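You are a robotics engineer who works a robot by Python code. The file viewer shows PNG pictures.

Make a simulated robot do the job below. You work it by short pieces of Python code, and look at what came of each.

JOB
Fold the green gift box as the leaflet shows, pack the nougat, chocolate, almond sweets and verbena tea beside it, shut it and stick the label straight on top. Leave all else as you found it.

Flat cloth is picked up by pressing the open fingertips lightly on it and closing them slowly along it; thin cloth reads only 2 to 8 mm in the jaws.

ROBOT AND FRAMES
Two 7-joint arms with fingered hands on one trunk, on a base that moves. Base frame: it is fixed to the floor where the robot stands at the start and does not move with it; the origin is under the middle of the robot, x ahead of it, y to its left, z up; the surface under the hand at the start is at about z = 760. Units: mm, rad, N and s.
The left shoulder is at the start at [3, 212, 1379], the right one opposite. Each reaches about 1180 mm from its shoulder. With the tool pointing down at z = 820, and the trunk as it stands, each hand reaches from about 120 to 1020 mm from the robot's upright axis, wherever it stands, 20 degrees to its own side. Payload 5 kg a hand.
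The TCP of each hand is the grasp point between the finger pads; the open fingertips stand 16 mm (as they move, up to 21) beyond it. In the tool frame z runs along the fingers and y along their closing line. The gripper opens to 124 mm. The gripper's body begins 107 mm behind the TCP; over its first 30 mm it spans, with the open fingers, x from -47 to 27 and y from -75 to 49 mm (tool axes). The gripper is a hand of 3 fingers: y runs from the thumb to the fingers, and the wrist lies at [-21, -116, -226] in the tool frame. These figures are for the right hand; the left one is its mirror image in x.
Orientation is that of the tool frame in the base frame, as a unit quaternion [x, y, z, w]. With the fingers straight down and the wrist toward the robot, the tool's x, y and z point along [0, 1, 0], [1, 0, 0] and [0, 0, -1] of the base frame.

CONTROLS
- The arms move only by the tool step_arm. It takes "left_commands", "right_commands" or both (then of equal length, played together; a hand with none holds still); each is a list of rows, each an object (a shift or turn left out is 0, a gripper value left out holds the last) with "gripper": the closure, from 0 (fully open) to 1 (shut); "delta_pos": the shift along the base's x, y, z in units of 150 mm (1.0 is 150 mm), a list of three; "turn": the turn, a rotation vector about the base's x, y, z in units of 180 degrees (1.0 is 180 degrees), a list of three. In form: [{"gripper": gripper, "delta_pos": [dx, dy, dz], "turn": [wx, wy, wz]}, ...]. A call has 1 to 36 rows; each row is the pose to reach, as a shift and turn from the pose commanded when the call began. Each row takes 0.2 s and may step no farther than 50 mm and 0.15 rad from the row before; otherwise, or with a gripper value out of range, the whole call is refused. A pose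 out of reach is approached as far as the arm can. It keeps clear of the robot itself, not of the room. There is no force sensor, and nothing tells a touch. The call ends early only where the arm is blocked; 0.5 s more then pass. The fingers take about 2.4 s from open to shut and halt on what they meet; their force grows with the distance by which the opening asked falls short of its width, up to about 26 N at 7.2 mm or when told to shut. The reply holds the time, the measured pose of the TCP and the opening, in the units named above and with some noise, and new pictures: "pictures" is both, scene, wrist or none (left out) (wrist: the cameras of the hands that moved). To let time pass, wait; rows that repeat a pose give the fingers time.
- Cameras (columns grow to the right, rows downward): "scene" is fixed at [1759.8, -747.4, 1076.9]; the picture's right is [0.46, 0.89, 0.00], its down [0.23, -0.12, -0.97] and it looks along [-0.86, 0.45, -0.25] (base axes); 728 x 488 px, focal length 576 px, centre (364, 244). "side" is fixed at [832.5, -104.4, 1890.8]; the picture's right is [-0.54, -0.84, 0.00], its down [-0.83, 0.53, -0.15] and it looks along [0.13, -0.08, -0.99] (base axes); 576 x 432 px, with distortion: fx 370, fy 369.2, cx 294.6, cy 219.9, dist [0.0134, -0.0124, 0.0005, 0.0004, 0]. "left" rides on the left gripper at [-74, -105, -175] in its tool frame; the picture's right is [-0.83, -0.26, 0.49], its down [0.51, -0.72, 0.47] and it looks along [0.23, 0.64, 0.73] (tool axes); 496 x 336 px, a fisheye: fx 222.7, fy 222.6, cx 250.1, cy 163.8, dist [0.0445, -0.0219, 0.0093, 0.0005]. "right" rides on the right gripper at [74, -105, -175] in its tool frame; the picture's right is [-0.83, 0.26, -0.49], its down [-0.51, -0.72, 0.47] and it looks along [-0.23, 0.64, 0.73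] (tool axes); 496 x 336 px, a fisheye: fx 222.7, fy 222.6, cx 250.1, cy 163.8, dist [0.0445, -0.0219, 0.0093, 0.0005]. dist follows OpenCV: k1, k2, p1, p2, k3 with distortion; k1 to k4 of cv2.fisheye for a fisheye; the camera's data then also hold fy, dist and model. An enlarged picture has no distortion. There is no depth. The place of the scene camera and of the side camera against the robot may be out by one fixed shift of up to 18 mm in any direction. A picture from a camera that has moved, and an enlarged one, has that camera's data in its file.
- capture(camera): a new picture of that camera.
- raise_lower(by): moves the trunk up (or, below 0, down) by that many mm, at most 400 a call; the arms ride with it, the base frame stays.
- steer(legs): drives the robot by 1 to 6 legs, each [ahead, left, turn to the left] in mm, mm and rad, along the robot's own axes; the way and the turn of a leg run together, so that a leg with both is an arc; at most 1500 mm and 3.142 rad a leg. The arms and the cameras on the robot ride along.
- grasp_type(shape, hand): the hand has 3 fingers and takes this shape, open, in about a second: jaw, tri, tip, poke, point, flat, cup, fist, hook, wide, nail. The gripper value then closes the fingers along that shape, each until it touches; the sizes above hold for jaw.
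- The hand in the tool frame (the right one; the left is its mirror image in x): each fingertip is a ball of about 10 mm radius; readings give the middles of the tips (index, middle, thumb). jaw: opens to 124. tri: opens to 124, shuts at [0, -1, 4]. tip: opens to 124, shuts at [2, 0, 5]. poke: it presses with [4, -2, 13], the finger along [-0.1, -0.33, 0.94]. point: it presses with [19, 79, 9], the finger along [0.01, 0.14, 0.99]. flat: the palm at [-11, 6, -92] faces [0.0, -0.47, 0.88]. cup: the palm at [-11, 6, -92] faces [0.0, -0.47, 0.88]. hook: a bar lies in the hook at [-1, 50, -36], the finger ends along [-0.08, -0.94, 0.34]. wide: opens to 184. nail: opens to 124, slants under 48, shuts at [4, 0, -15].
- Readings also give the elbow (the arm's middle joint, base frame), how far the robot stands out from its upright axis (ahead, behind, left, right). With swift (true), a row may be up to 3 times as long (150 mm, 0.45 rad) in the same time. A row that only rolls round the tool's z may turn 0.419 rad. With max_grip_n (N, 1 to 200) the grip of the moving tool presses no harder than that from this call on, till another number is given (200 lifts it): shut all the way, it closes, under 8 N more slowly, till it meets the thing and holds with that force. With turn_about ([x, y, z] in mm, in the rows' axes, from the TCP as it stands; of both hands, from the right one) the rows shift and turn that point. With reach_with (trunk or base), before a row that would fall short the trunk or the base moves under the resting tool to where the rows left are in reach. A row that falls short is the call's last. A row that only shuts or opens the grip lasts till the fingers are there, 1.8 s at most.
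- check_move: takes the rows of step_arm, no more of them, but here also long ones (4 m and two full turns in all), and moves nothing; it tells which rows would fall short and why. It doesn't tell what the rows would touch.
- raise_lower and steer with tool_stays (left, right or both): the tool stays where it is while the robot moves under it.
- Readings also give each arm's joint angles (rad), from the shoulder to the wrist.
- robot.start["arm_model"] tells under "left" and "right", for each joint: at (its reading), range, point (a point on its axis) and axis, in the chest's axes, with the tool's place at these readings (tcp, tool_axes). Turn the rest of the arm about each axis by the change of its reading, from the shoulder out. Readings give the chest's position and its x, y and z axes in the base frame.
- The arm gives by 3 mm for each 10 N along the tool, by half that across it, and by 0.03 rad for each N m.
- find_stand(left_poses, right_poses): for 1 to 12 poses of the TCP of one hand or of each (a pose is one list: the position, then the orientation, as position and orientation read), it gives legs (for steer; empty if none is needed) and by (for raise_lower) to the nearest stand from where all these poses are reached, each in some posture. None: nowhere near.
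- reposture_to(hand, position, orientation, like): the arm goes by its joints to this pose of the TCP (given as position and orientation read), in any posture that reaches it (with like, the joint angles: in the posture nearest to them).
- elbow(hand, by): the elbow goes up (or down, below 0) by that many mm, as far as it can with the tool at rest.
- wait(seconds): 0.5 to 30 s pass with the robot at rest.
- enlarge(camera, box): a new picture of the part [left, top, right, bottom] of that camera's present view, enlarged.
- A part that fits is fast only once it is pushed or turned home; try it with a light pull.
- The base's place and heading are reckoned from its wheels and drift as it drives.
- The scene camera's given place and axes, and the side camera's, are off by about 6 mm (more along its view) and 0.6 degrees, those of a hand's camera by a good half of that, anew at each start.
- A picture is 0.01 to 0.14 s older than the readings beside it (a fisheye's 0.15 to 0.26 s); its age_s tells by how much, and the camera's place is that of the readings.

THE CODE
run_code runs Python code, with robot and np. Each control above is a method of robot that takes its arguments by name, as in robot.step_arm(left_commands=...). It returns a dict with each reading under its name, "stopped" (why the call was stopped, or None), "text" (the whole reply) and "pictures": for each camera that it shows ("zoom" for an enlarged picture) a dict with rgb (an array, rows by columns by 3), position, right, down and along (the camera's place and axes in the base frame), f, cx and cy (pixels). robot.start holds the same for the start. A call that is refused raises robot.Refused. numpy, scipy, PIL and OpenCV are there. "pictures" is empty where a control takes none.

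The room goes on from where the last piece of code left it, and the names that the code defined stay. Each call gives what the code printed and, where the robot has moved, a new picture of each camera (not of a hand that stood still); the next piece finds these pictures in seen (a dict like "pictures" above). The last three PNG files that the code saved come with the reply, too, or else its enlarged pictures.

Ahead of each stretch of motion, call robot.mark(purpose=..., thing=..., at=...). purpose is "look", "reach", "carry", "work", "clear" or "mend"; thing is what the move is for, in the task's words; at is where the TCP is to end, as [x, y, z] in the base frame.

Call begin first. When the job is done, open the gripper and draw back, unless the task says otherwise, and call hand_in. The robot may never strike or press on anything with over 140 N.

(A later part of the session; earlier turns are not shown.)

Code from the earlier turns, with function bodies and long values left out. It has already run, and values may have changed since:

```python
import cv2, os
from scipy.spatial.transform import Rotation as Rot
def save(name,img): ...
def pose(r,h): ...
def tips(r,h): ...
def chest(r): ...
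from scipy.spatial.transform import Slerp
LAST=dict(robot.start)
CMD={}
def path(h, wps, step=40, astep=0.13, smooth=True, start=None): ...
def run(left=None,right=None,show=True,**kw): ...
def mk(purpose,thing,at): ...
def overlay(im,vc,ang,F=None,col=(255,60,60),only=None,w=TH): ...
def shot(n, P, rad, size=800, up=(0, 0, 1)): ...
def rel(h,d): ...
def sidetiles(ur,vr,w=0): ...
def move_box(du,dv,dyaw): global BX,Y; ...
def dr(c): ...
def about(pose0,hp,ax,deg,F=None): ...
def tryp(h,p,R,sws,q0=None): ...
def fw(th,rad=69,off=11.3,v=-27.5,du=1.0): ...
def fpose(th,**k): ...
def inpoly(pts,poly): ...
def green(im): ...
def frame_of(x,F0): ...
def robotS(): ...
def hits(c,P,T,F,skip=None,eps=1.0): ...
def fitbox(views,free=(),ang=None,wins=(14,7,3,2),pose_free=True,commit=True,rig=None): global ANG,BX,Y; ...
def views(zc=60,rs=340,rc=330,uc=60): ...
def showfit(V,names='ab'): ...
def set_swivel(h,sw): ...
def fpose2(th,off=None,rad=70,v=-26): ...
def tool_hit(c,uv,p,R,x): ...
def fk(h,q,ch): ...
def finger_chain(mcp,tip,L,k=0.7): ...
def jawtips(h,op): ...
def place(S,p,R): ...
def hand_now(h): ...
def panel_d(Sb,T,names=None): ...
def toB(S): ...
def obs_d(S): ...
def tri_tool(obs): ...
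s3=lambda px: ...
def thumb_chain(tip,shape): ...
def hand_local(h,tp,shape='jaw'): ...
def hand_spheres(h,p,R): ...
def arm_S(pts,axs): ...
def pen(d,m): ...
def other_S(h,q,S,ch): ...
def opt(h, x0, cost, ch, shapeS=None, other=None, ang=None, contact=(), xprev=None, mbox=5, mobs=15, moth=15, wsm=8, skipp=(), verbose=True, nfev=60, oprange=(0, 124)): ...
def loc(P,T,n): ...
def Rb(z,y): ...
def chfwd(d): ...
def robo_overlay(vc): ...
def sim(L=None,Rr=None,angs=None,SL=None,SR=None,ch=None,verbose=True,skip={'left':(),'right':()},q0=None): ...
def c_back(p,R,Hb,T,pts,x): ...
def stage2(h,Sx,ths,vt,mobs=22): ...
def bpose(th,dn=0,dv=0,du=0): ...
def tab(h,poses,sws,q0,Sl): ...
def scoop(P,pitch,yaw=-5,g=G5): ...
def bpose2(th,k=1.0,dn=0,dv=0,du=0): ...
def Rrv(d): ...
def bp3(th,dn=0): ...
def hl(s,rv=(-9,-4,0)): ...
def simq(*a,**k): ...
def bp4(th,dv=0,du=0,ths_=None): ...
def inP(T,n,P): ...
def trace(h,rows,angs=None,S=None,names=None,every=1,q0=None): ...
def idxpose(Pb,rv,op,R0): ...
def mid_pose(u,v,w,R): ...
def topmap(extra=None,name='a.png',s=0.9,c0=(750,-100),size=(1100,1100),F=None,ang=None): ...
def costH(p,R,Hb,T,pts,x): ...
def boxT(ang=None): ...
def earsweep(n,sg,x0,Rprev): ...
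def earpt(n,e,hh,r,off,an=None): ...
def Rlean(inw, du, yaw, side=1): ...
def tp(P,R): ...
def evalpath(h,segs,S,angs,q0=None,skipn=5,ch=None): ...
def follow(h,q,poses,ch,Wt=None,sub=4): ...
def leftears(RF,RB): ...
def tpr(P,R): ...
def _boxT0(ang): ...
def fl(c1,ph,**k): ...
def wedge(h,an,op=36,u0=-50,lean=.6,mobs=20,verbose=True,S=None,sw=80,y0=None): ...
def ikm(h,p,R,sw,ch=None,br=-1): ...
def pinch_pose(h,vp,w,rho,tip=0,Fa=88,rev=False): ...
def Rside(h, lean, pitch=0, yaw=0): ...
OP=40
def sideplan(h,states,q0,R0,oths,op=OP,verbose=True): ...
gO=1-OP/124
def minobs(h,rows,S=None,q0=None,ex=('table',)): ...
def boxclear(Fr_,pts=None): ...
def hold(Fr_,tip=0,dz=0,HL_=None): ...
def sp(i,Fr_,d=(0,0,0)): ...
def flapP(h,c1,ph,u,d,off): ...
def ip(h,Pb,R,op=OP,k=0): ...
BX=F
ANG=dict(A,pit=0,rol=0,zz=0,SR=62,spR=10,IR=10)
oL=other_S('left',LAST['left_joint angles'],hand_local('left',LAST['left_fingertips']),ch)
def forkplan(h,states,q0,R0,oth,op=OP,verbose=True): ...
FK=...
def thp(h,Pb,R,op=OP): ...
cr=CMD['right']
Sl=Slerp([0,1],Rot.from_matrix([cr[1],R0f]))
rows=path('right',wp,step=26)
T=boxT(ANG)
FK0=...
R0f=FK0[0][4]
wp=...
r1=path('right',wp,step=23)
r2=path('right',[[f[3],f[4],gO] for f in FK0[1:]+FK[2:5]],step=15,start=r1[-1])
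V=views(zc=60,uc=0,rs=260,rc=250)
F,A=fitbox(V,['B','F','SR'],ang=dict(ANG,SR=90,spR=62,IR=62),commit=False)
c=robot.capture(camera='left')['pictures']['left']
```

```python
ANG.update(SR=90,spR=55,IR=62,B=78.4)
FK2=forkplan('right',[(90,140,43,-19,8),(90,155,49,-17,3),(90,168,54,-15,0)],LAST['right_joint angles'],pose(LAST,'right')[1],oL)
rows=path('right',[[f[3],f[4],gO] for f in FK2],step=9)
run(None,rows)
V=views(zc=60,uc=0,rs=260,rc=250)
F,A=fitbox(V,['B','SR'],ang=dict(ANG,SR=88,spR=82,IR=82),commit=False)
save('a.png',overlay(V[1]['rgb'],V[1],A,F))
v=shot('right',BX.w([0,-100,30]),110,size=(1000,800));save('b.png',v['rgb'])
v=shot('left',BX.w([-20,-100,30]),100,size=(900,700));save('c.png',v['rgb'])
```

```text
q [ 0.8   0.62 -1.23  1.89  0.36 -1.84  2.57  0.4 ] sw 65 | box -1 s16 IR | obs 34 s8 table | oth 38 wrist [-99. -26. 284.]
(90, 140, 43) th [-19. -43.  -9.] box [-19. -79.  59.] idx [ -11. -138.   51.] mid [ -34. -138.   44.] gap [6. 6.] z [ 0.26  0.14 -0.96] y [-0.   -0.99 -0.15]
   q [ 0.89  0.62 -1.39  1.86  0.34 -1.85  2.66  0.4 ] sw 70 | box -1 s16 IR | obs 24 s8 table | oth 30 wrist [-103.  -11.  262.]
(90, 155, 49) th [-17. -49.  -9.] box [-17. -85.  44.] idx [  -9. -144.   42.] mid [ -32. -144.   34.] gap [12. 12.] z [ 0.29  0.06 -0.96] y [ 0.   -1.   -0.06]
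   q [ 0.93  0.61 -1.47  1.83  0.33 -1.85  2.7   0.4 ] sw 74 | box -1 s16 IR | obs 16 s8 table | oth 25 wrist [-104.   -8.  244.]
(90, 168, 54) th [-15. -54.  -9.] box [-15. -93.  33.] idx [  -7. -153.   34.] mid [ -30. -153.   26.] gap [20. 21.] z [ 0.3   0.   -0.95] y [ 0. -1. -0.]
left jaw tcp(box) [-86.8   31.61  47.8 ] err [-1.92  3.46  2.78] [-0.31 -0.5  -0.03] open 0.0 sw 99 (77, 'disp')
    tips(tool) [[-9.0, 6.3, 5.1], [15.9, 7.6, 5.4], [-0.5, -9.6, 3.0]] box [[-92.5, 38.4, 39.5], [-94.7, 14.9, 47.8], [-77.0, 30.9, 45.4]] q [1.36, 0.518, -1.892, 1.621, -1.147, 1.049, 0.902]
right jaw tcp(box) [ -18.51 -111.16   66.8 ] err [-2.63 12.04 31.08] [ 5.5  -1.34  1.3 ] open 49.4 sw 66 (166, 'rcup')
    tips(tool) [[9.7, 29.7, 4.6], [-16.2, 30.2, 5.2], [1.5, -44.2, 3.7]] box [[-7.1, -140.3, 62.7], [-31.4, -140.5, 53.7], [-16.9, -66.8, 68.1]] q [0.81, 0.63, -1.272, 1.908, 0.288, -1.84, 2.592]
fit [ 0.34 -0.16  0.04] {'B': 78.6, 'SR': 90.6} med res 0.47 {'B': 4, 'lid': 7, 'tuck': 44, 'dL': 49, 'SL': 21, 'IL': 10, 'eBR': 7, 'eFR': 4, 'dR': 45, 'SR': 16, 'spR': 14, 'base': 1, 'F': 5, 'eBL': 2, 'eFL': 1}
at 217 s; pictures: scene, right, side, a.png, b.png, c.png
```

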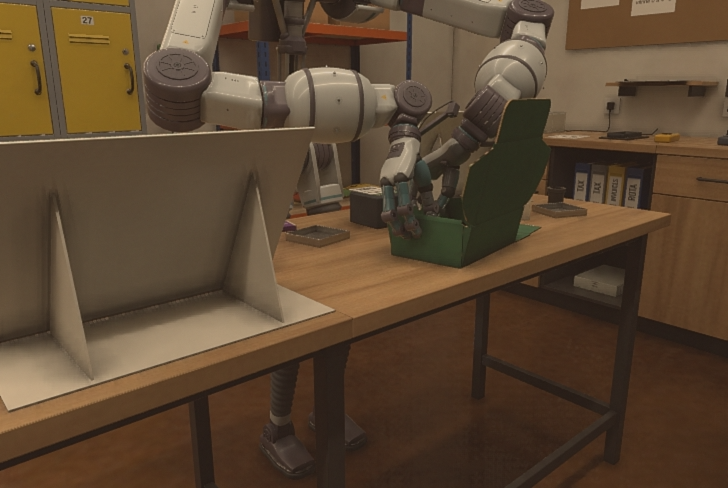

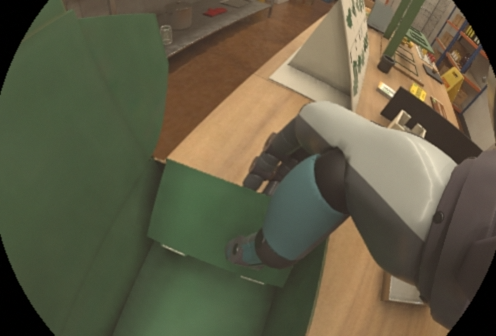

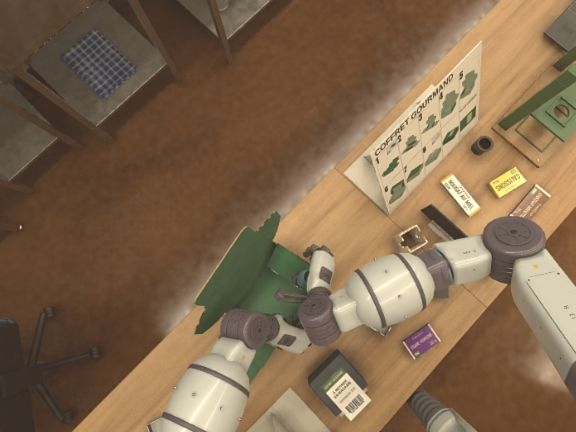

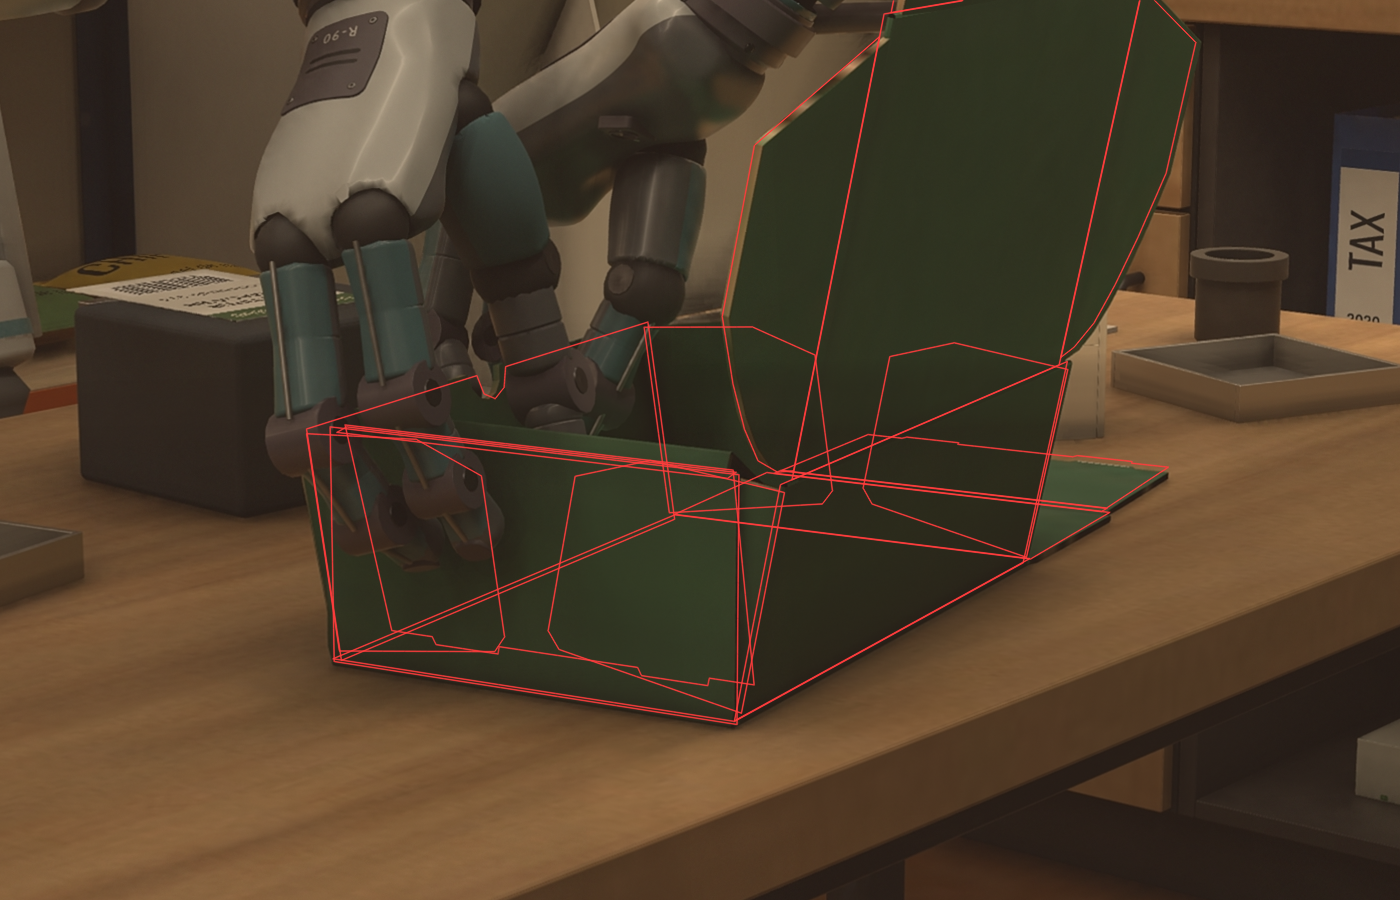

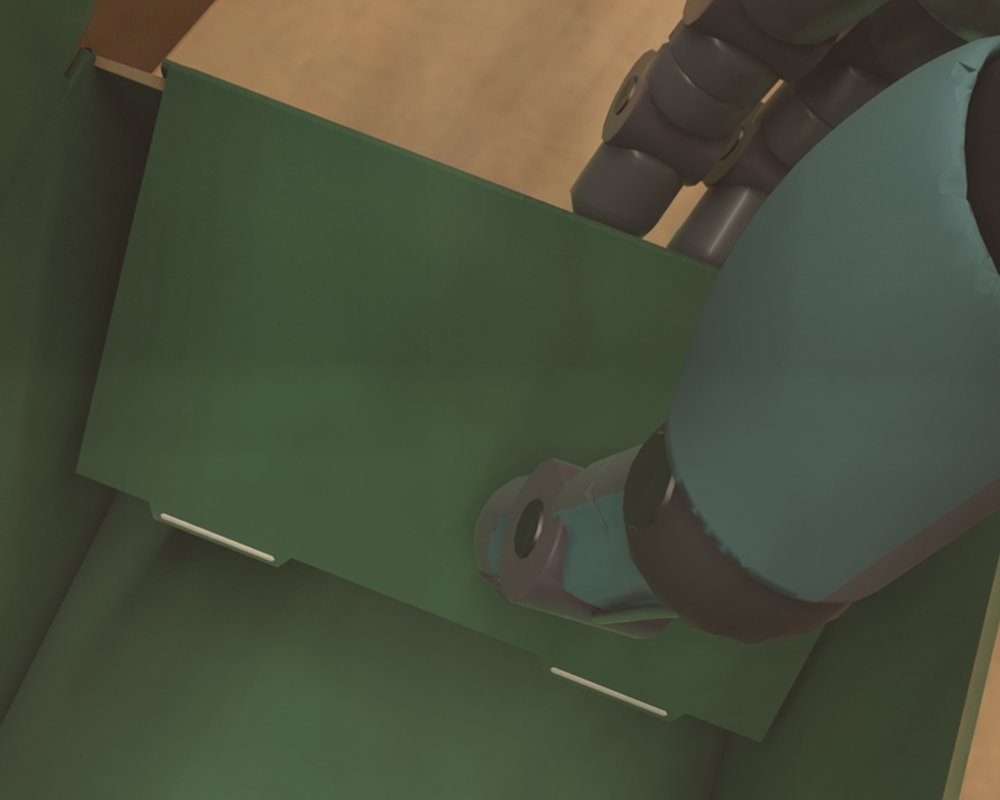

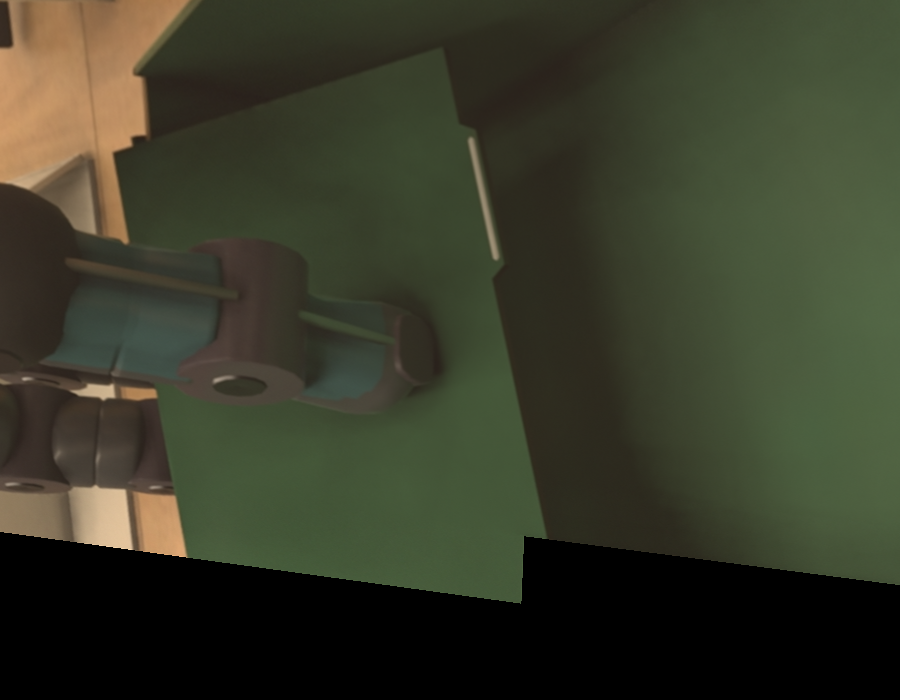

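```python
v1=shot('scene',BX.w([75,-112,80]),35,size=(700,600));v2=shot('right',BX.w([75,-112,78]),35,size=(700,600));v3=shot('left',BX.w([-75,-112,78]),40,size=(700,600));v4=shot('side',BX.w([72,-105,78]),45,size=(700,600))
mk('mend','right side wall of the gift box',FK[4][3])
back=[FK[4][3]+[0,0,4],FK[4][4],gO]
run(None,path('right',[back],step=14))
save('a.png',np.vstack([np.hstack([v1['rgb'],v2['rgb']]),np.hstack([v3['rgb'],v4['rgb']])]))
v1=shot('scene',BX.w([75,-112,80]),35,size=(700,600));v2=shot('right',BX.w([75,-112,78]),35,size=(700,600));v3=shot('left',BX.w([-75,-112,78]),40,size=(700,600));v4=shot('side',BX.w([72,-105,78]),45,size=(700,600))
save('b.png',np.vstack([np.hstack([v1['rgb'],v2['rgb']]),np.hstack([v3['rgb'],v4['rgb']])]))
```

```text
left jaw tcp(box) [-82.56  29.34  48.2 ] err [2.32 1.18 3.18] [-0.24 -0.64 -0.26] open 0.0 sw 99 (81, 'disp')
    tips(tool) [[-9.0, 6.3, 5.1], [15.9, 7.6, 5.4], [0.5, -10.2, 3.7]] box [[-88.2, 36.1, 39.9], [-90.5, 12.7, 48.1], [-72.2, 27.4, 45.6]] q [1.374, 0.522, -1.892, 1.634, -1.155, 1.047, 0.913]
right jaw tcp(box) [ -20.6  -107.34   78.1 ] err [0.23 0.35 5.09] [ 0.76 -0.44 -0.35] open 36.3 sw 64 (171, 'div')
    tips(tool) [[9.1, 34.4, 5.5], [-14.7, 33.8, 6.0], [-4.0, -12.7, -0.1]] box [[-10.6, -140.2, 67.3], [-33.4, -137.9, 60.9], [-24.4, -94.7, 80.1]] q [0.806, 0.654, -1.187, 1.939, 0.438, -1.817, 2.574]
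at 218 s; pictures: scene, right, left, side, a.png, b.png
```

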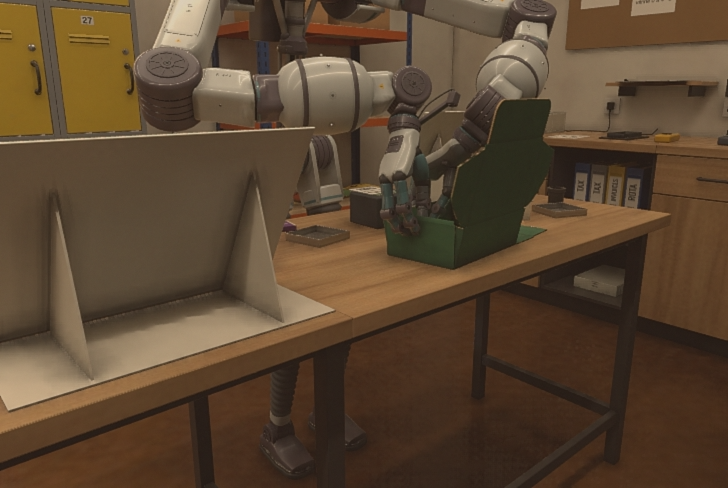

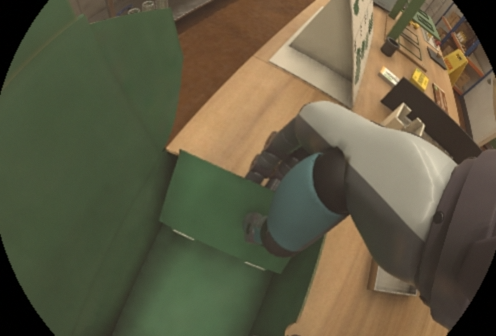

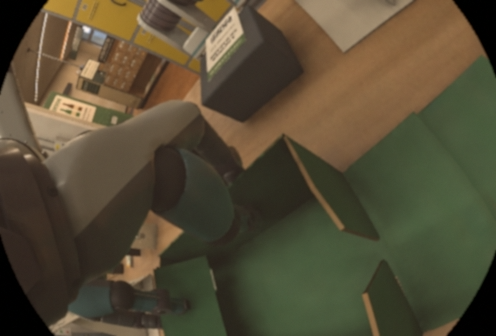

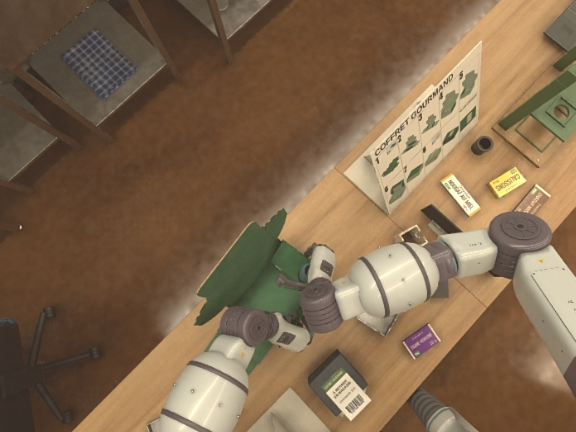

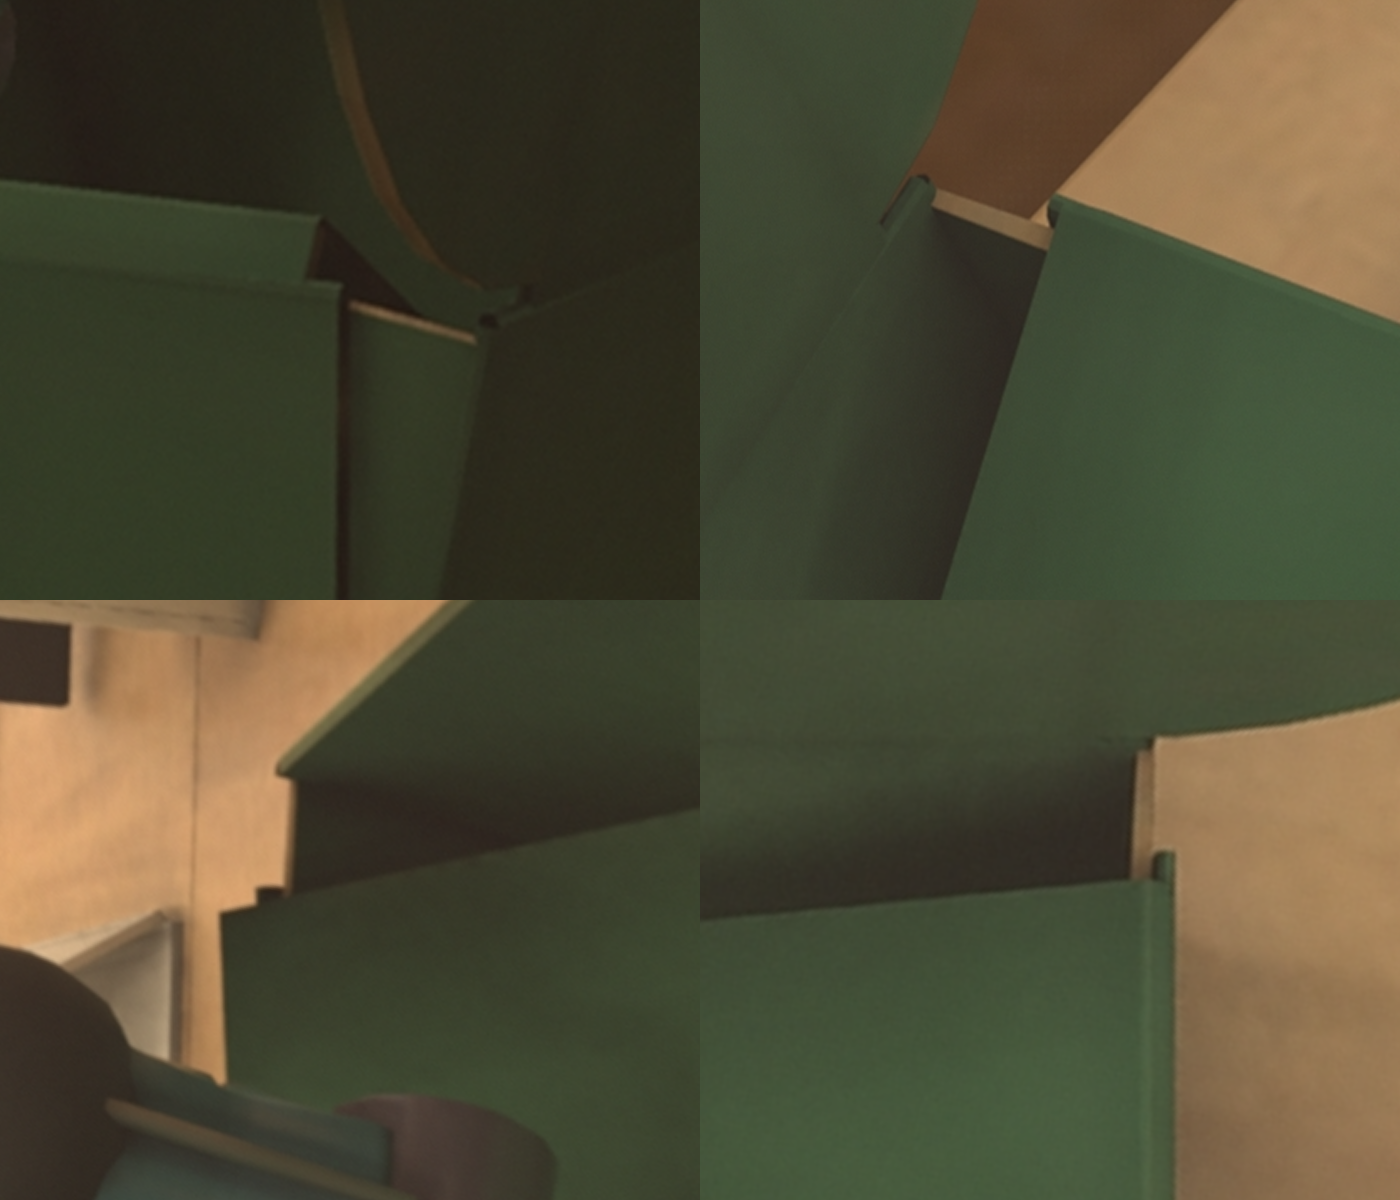

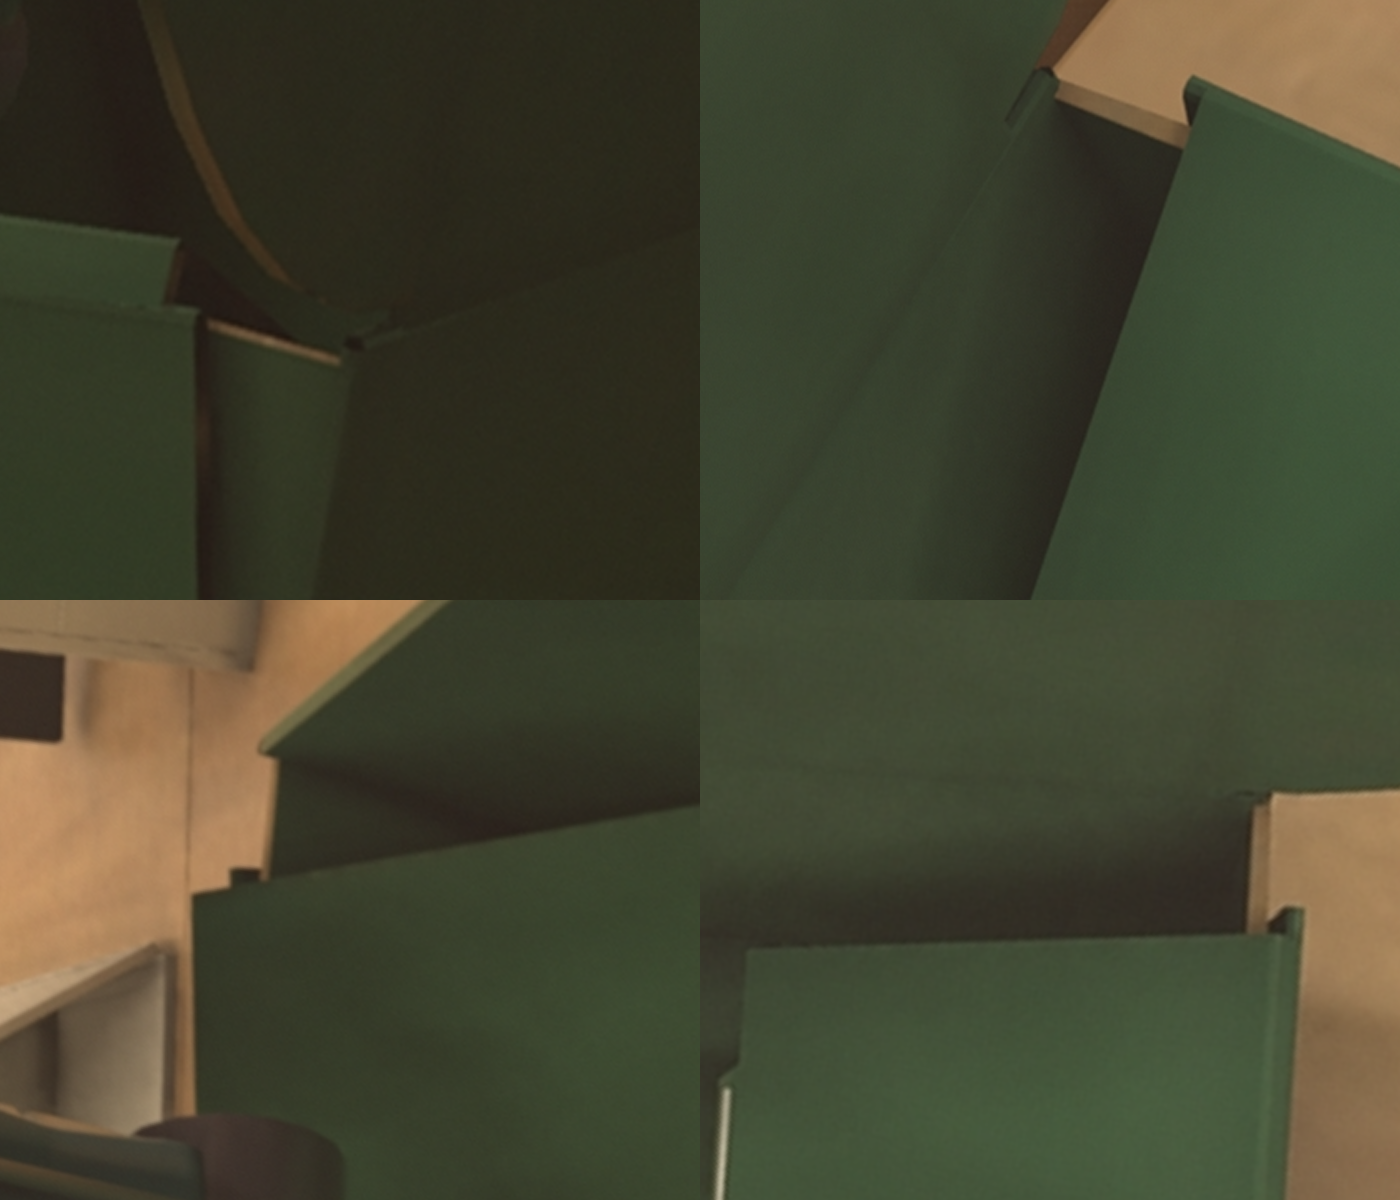

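```python
V=views(zc=60,uc=0,rs=260,rc=250)
F,A=fitbox(V,['B','SR','F'],ang=dict(ANG,SR=86,spR=30,IR=88,F=81),commit=True)
save('a.png',overlay(V[0]['rgb'],V[0],A,F));save('b.png',overlay(V[1]['rgb'],V[1],A,F))
print(BX.b(tips(LAST,'right')).round(1),BX.b(tips(LAST,'left')).round(1))
```

```text
fit [ 1.17 -9.15 -3.74] {'B': 78.5, 'SR': 87.6, 'F': 81.0} med res 0.41 {'B': 3, 'lid': 6, 'tuck': 44, 'dL': 47, 'SL': 21, 'dR': 45, 'SR': 16, 'IR': 10, 'F': 6, 'eBL': 2, 'IL': 9, 'eFR': 5}
[[  -3.2 -131.5   67.3]
 [ -26.1 -130.8   60.9]
 [ -19.9  -87.1   80.1]] [[-92.1  39.4  39.9]
 [-92.9  15.8  48.1]
 [-75.6  31.7  45.6]]
at 218 s; pictures: a.png, b.png
```

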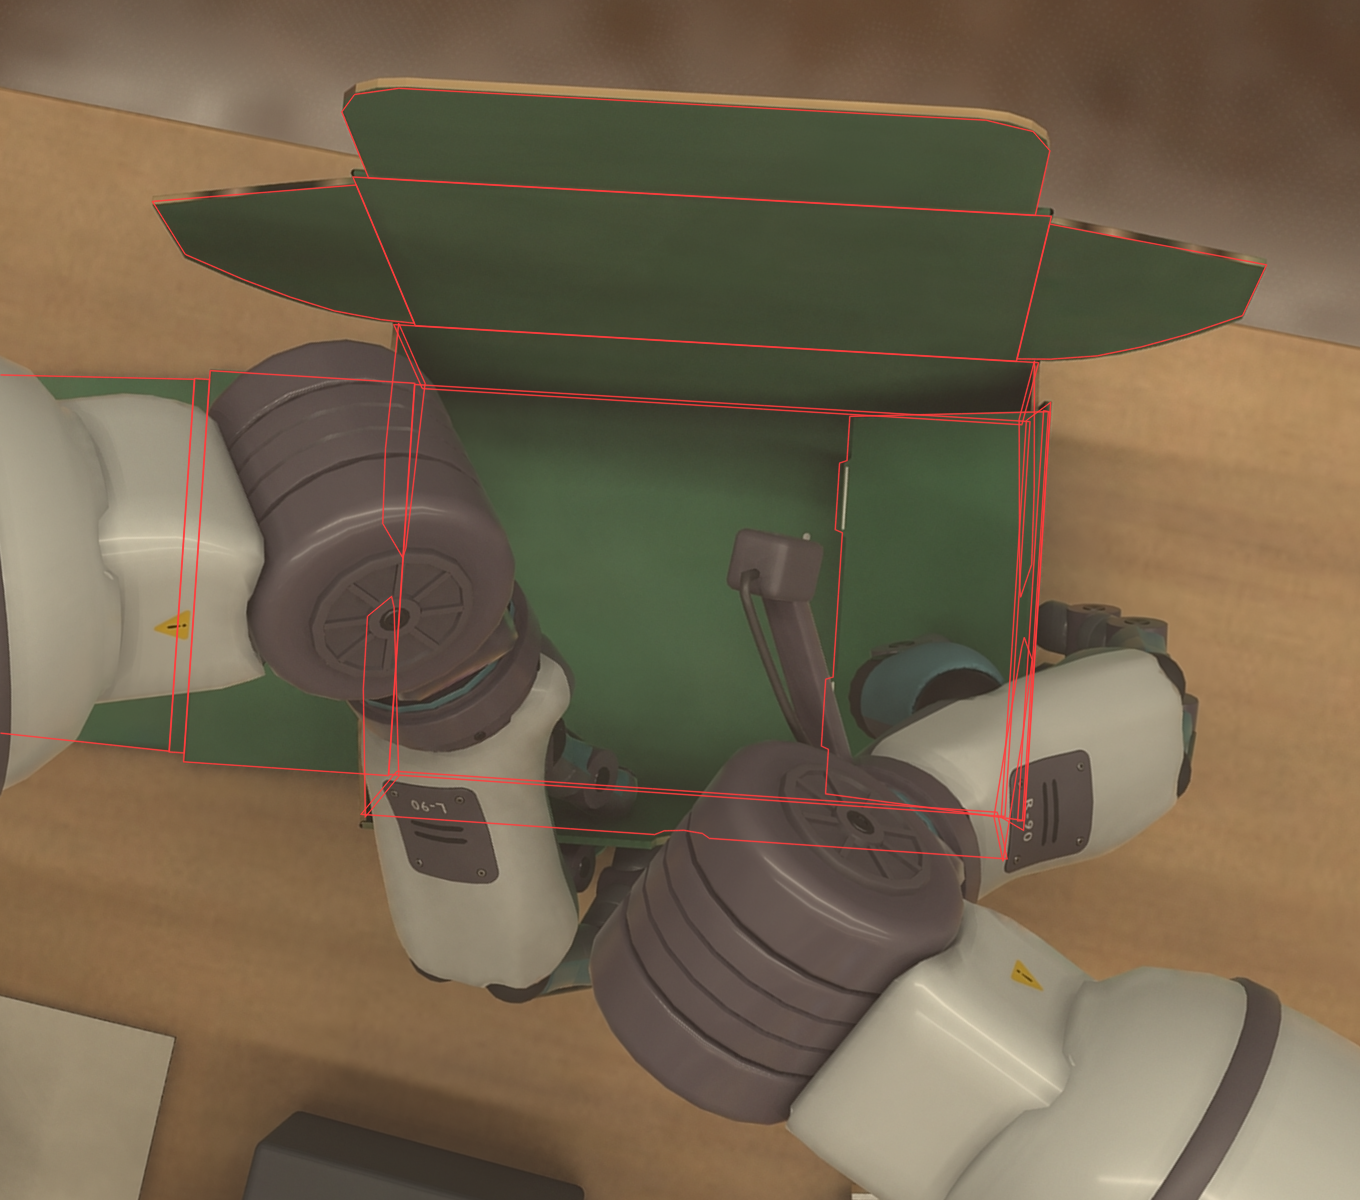

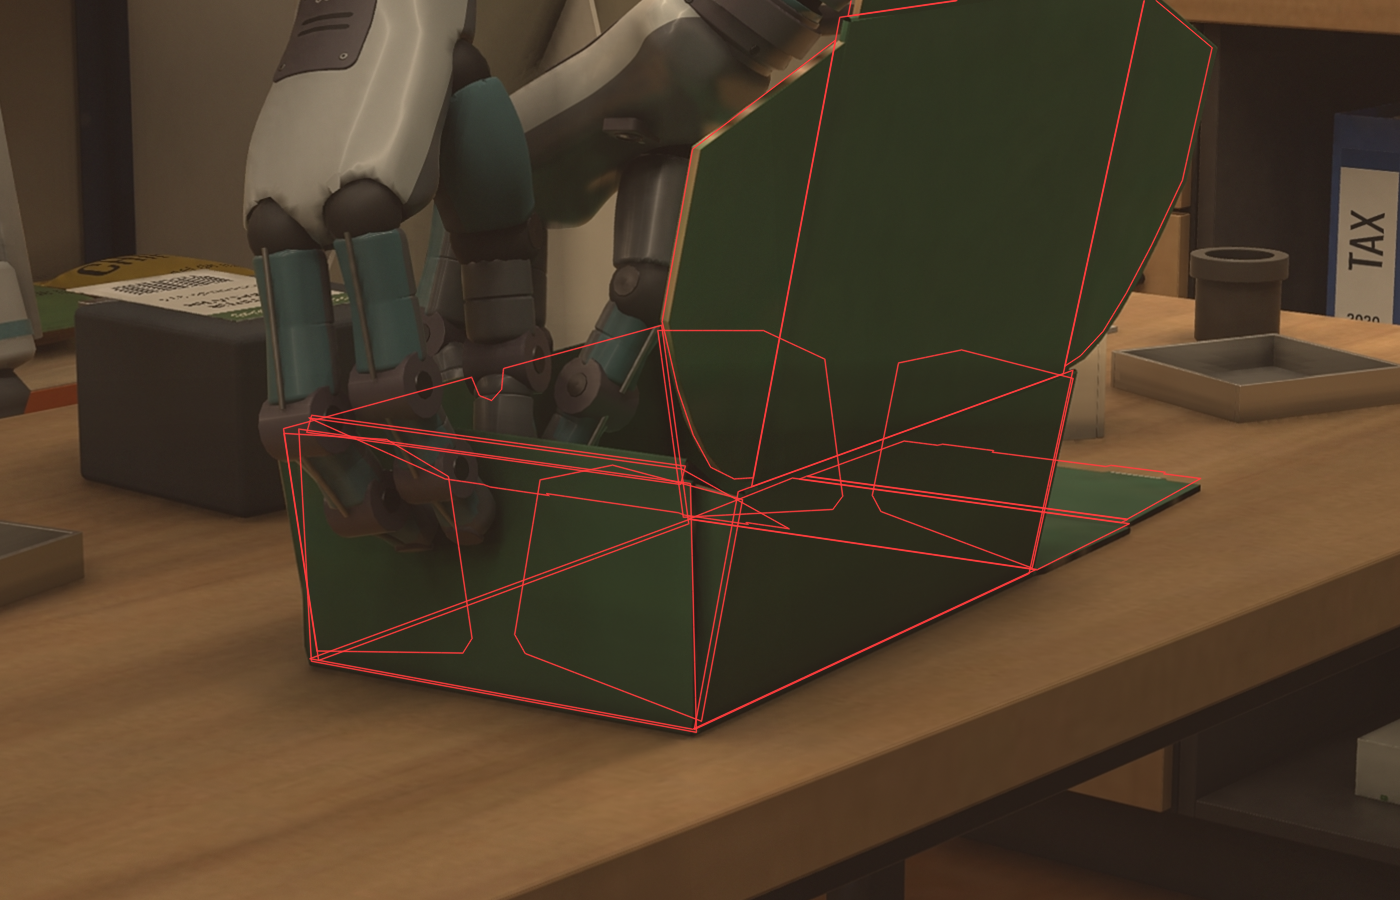

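```python
ch=chest(LAST);oL=other_S('left',LAST['left_joint angles'],hand_local('left',LAST['left_fingertips']),ch)
OP=44;gO=1-OP/124
def forkplan(h,states,q0,R0,oth,op=None,verbose=False,c2f=.35):
    op=op or OP;sv=1 if h=='left' else -1;n='IL' if h=='left' else 'IR';so='SL' if h=='left' else 'SR';x=np.r_[q0,op/100];Rprev=R0;out=[]
    for c1,ph,d,u0,lean in states:
        c2=max(ph*c2f,ph-92);an=dict(ANG,**({'SL':c1,'spL':c2,'IL':ph-c2} if h=='left' else {'SR':c1,'spR':c2,'IR':ph-c2}))
        def cost(p,R,Hb,T,pts,x):
            l=inP(T,n,Hb);yb=R[:,1]@BX.R;zb=R[:,2]@BX.R
            return np.r_[(l[16]-[u0,sv*(208.5+d),-9.5])*[.4,2,3],Rot.from_matrix(R@Rprev.T).as_rotvec()*10,yb[0]*40,(-sv*zb[1]-np.sin(np.radians(lean)))*80,max(0,abs(x[5])-1.85)*150,max(0,abs(x[6])-2.75)*150]
        x,p,R,Hb=opt(h,x,cost,ch,other=oth,ang=an,contact=[(i,-2) for i in (0,1,2,8,9,10,16,17,18)],mbox=4,mobs=20,moth=22,wsm=3,oprange=(op,op),verbose=verbose)
        T=boxT(an);l=inP(T,n,Hb);o=inP(T,so,Hb);Rprev=R;out.append([p,R,1-op/124])
        print((c1,ph,d),'box th',Hb[16,:3].round(),'idx',Hb[0,:3].round(),'mid',Hb[8,:3].round(),'gap',(-o[[0,8],2]-10).round(),'z',R[:,2]@BX.R,'q6 %.2f q7 %.2f'%(x[5],x[6]))
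    return out
P=forkplan('right',[(76,96,44,-12,18),(73,108,45,-10,18),(73,119,45,-10,16)],LAST['right_joint angles'],pose(LAST,'right')[1],oL)
mk('mend','right side wall of the gift box',P[-1][0])
run(None,path('right',[P[0]],step=10)+[P[0]],show=True)
cl=CMD['left'];L1=[cl[0]+BX.R@[5,0,0],cl[1],1.0]
run(path('left',[L1],step=2),path('right',P[1:],step=7))
V=views(zc=60,uc=0,rs=260,rc=250)
F,A=fitbox(V,['B','SR','F'],ang=dict(ANG,SR=75,spR=35,IR=82,F=85,B=82),commit=False)
save('a.png',overlay(V[0]['rgb'],V[0],A,F));save('b.png',overlay(V[1]['rgb'],V[1],A,F))
def spineviews(sv=-1):
    v1=shot('scene',BX.w([75,sv*122,80]),45,size=(700,600));v2=shot('right' if sv<0 else 'left',BX.w([75,sv*122,78]),45,size=(700,600));v3=shot('left' if sv<0 else 'right',BX.w([-75,sv*120,78]),50,size=(700,600));v4=shot('side',BX.w([72,sv*115,78]),55,size=(700,600))
    return np.vstack([np.hstack([v1['rgb'],v2['rgb']]),np.hstack([v3['rgb'],v4['rgb']])])
save('c.png',spineviews())
```

```text
(76, 96, 44) box th [-12. -97. 103.] idx [  -4. -157.   83.] mid [ -27. -156.   77.] gap [4. 4.] z [ 0.24  0.31 -0.92] q6 -1.77 q7 2.57
(73, 108, 45) box th [-10. -98.  95.] idx [  -2. -158.   75.] mid [ -25. -156.   69.] gap [2. 3.] z [ 0.24  0.31 -0.92] q6 -1.76 q7 2.57
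(73, 119, 45) box th [-10. -96.  86.] idx [  -2. -157.   68.] mid [ -25. -156.   62.] gap [4. 4.] z [ 0.24  0.28 -0.93] q6 -1.77 q7 2.58
left jaw tcp(box) [-85.92  33.86  47.1 ] err [2.37 2.24 2.08] [-0.08 -0.41 -0.14] open 0.0 sw 99 (81, 'disp')
    tips(tool) [[-9.0, 6.3, 5.1], [15.9, 7.6, 5.4], [0.5, -10.2, 3.7]] box [[-92.1, 40.3, 38.9], [-92.7, 16.7, 47.0], [-75.5, 32.6, 44.4]] q [1.368, 0.522, -1.892, 1.63, -1.152, 1.049, 0.911]
right jaw tcp(box) [ -11.03 -126.84   97.  ] err [1.54 1.09 1.38] [ 0.13 -0.35  0.21] open 42.6 sw 66 (185, 'rcup')
    tips(tool) [[8.9, 31.2, 5.0], [-15.6, 30.5, 4.4], [-0.2, -33.3, 3.6]] box [[-0.9, -155.5, 84.6], [-24.8, -153.3, 79.6], [-10.7, -94.1, 104.2]] q [0.794, 0.726, -1.107, 1.96, 0.545, -1.759, 2.573]
left jaw tcp(box) [-85.36  33.65  48.4 ] err [-2.07  2.03  3.38] [-0.23 -0.21 -0.08] open 0.0 sw 99 (82, 'disp')
    tips(tool) [[-9.0, 6.3, 5.1], [15.9, 7.6, 5.4], [-0.4, -9.5, 2.4]] box [[-91.5, 40.0, 40.2], [-92.1, 16.5, 48.4], [-75.7, 33.7, 46.5]] q [1.367, 0.517, -1.888, 1.618, -1.143, 1.056, 0.902]
right jaw tcp(box) [ -11.2 -124.2   85.2] err [-0.46  3.35  5.52] [ 1.27 -0.45  0.29] open 47.8 sw 65 (177, 'rcup')
    tips(tool) [[8.9, 31.2, 5.0], [-15.6, 30.5, 4.4], [0.5, -40.4, 4.7]] box [[-1.1, -153.0, 73.2], [-25.0, -150.8, 68.1], [-9.8, -84.4, 93.3]] q [0.785, 0.709, -1.117, 1.937, 0.524, -1.758, 2.573]
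fit [0.95 3.22 0.9 ] {'B': 79.9, 'SR': 77.3, 'F': 80.8} med res 0.36 {'F': 5, 'B': 3, 'lid': 3, 'tuck': 44, 'dL': 44, 'SL': 21, 'dR': 45, 'SR': 17, 'IR': 14, 'eBL': 2, 'IL': 9}
at 222 s; pictures: scene, right, side, a.png, b.png, c.png
```

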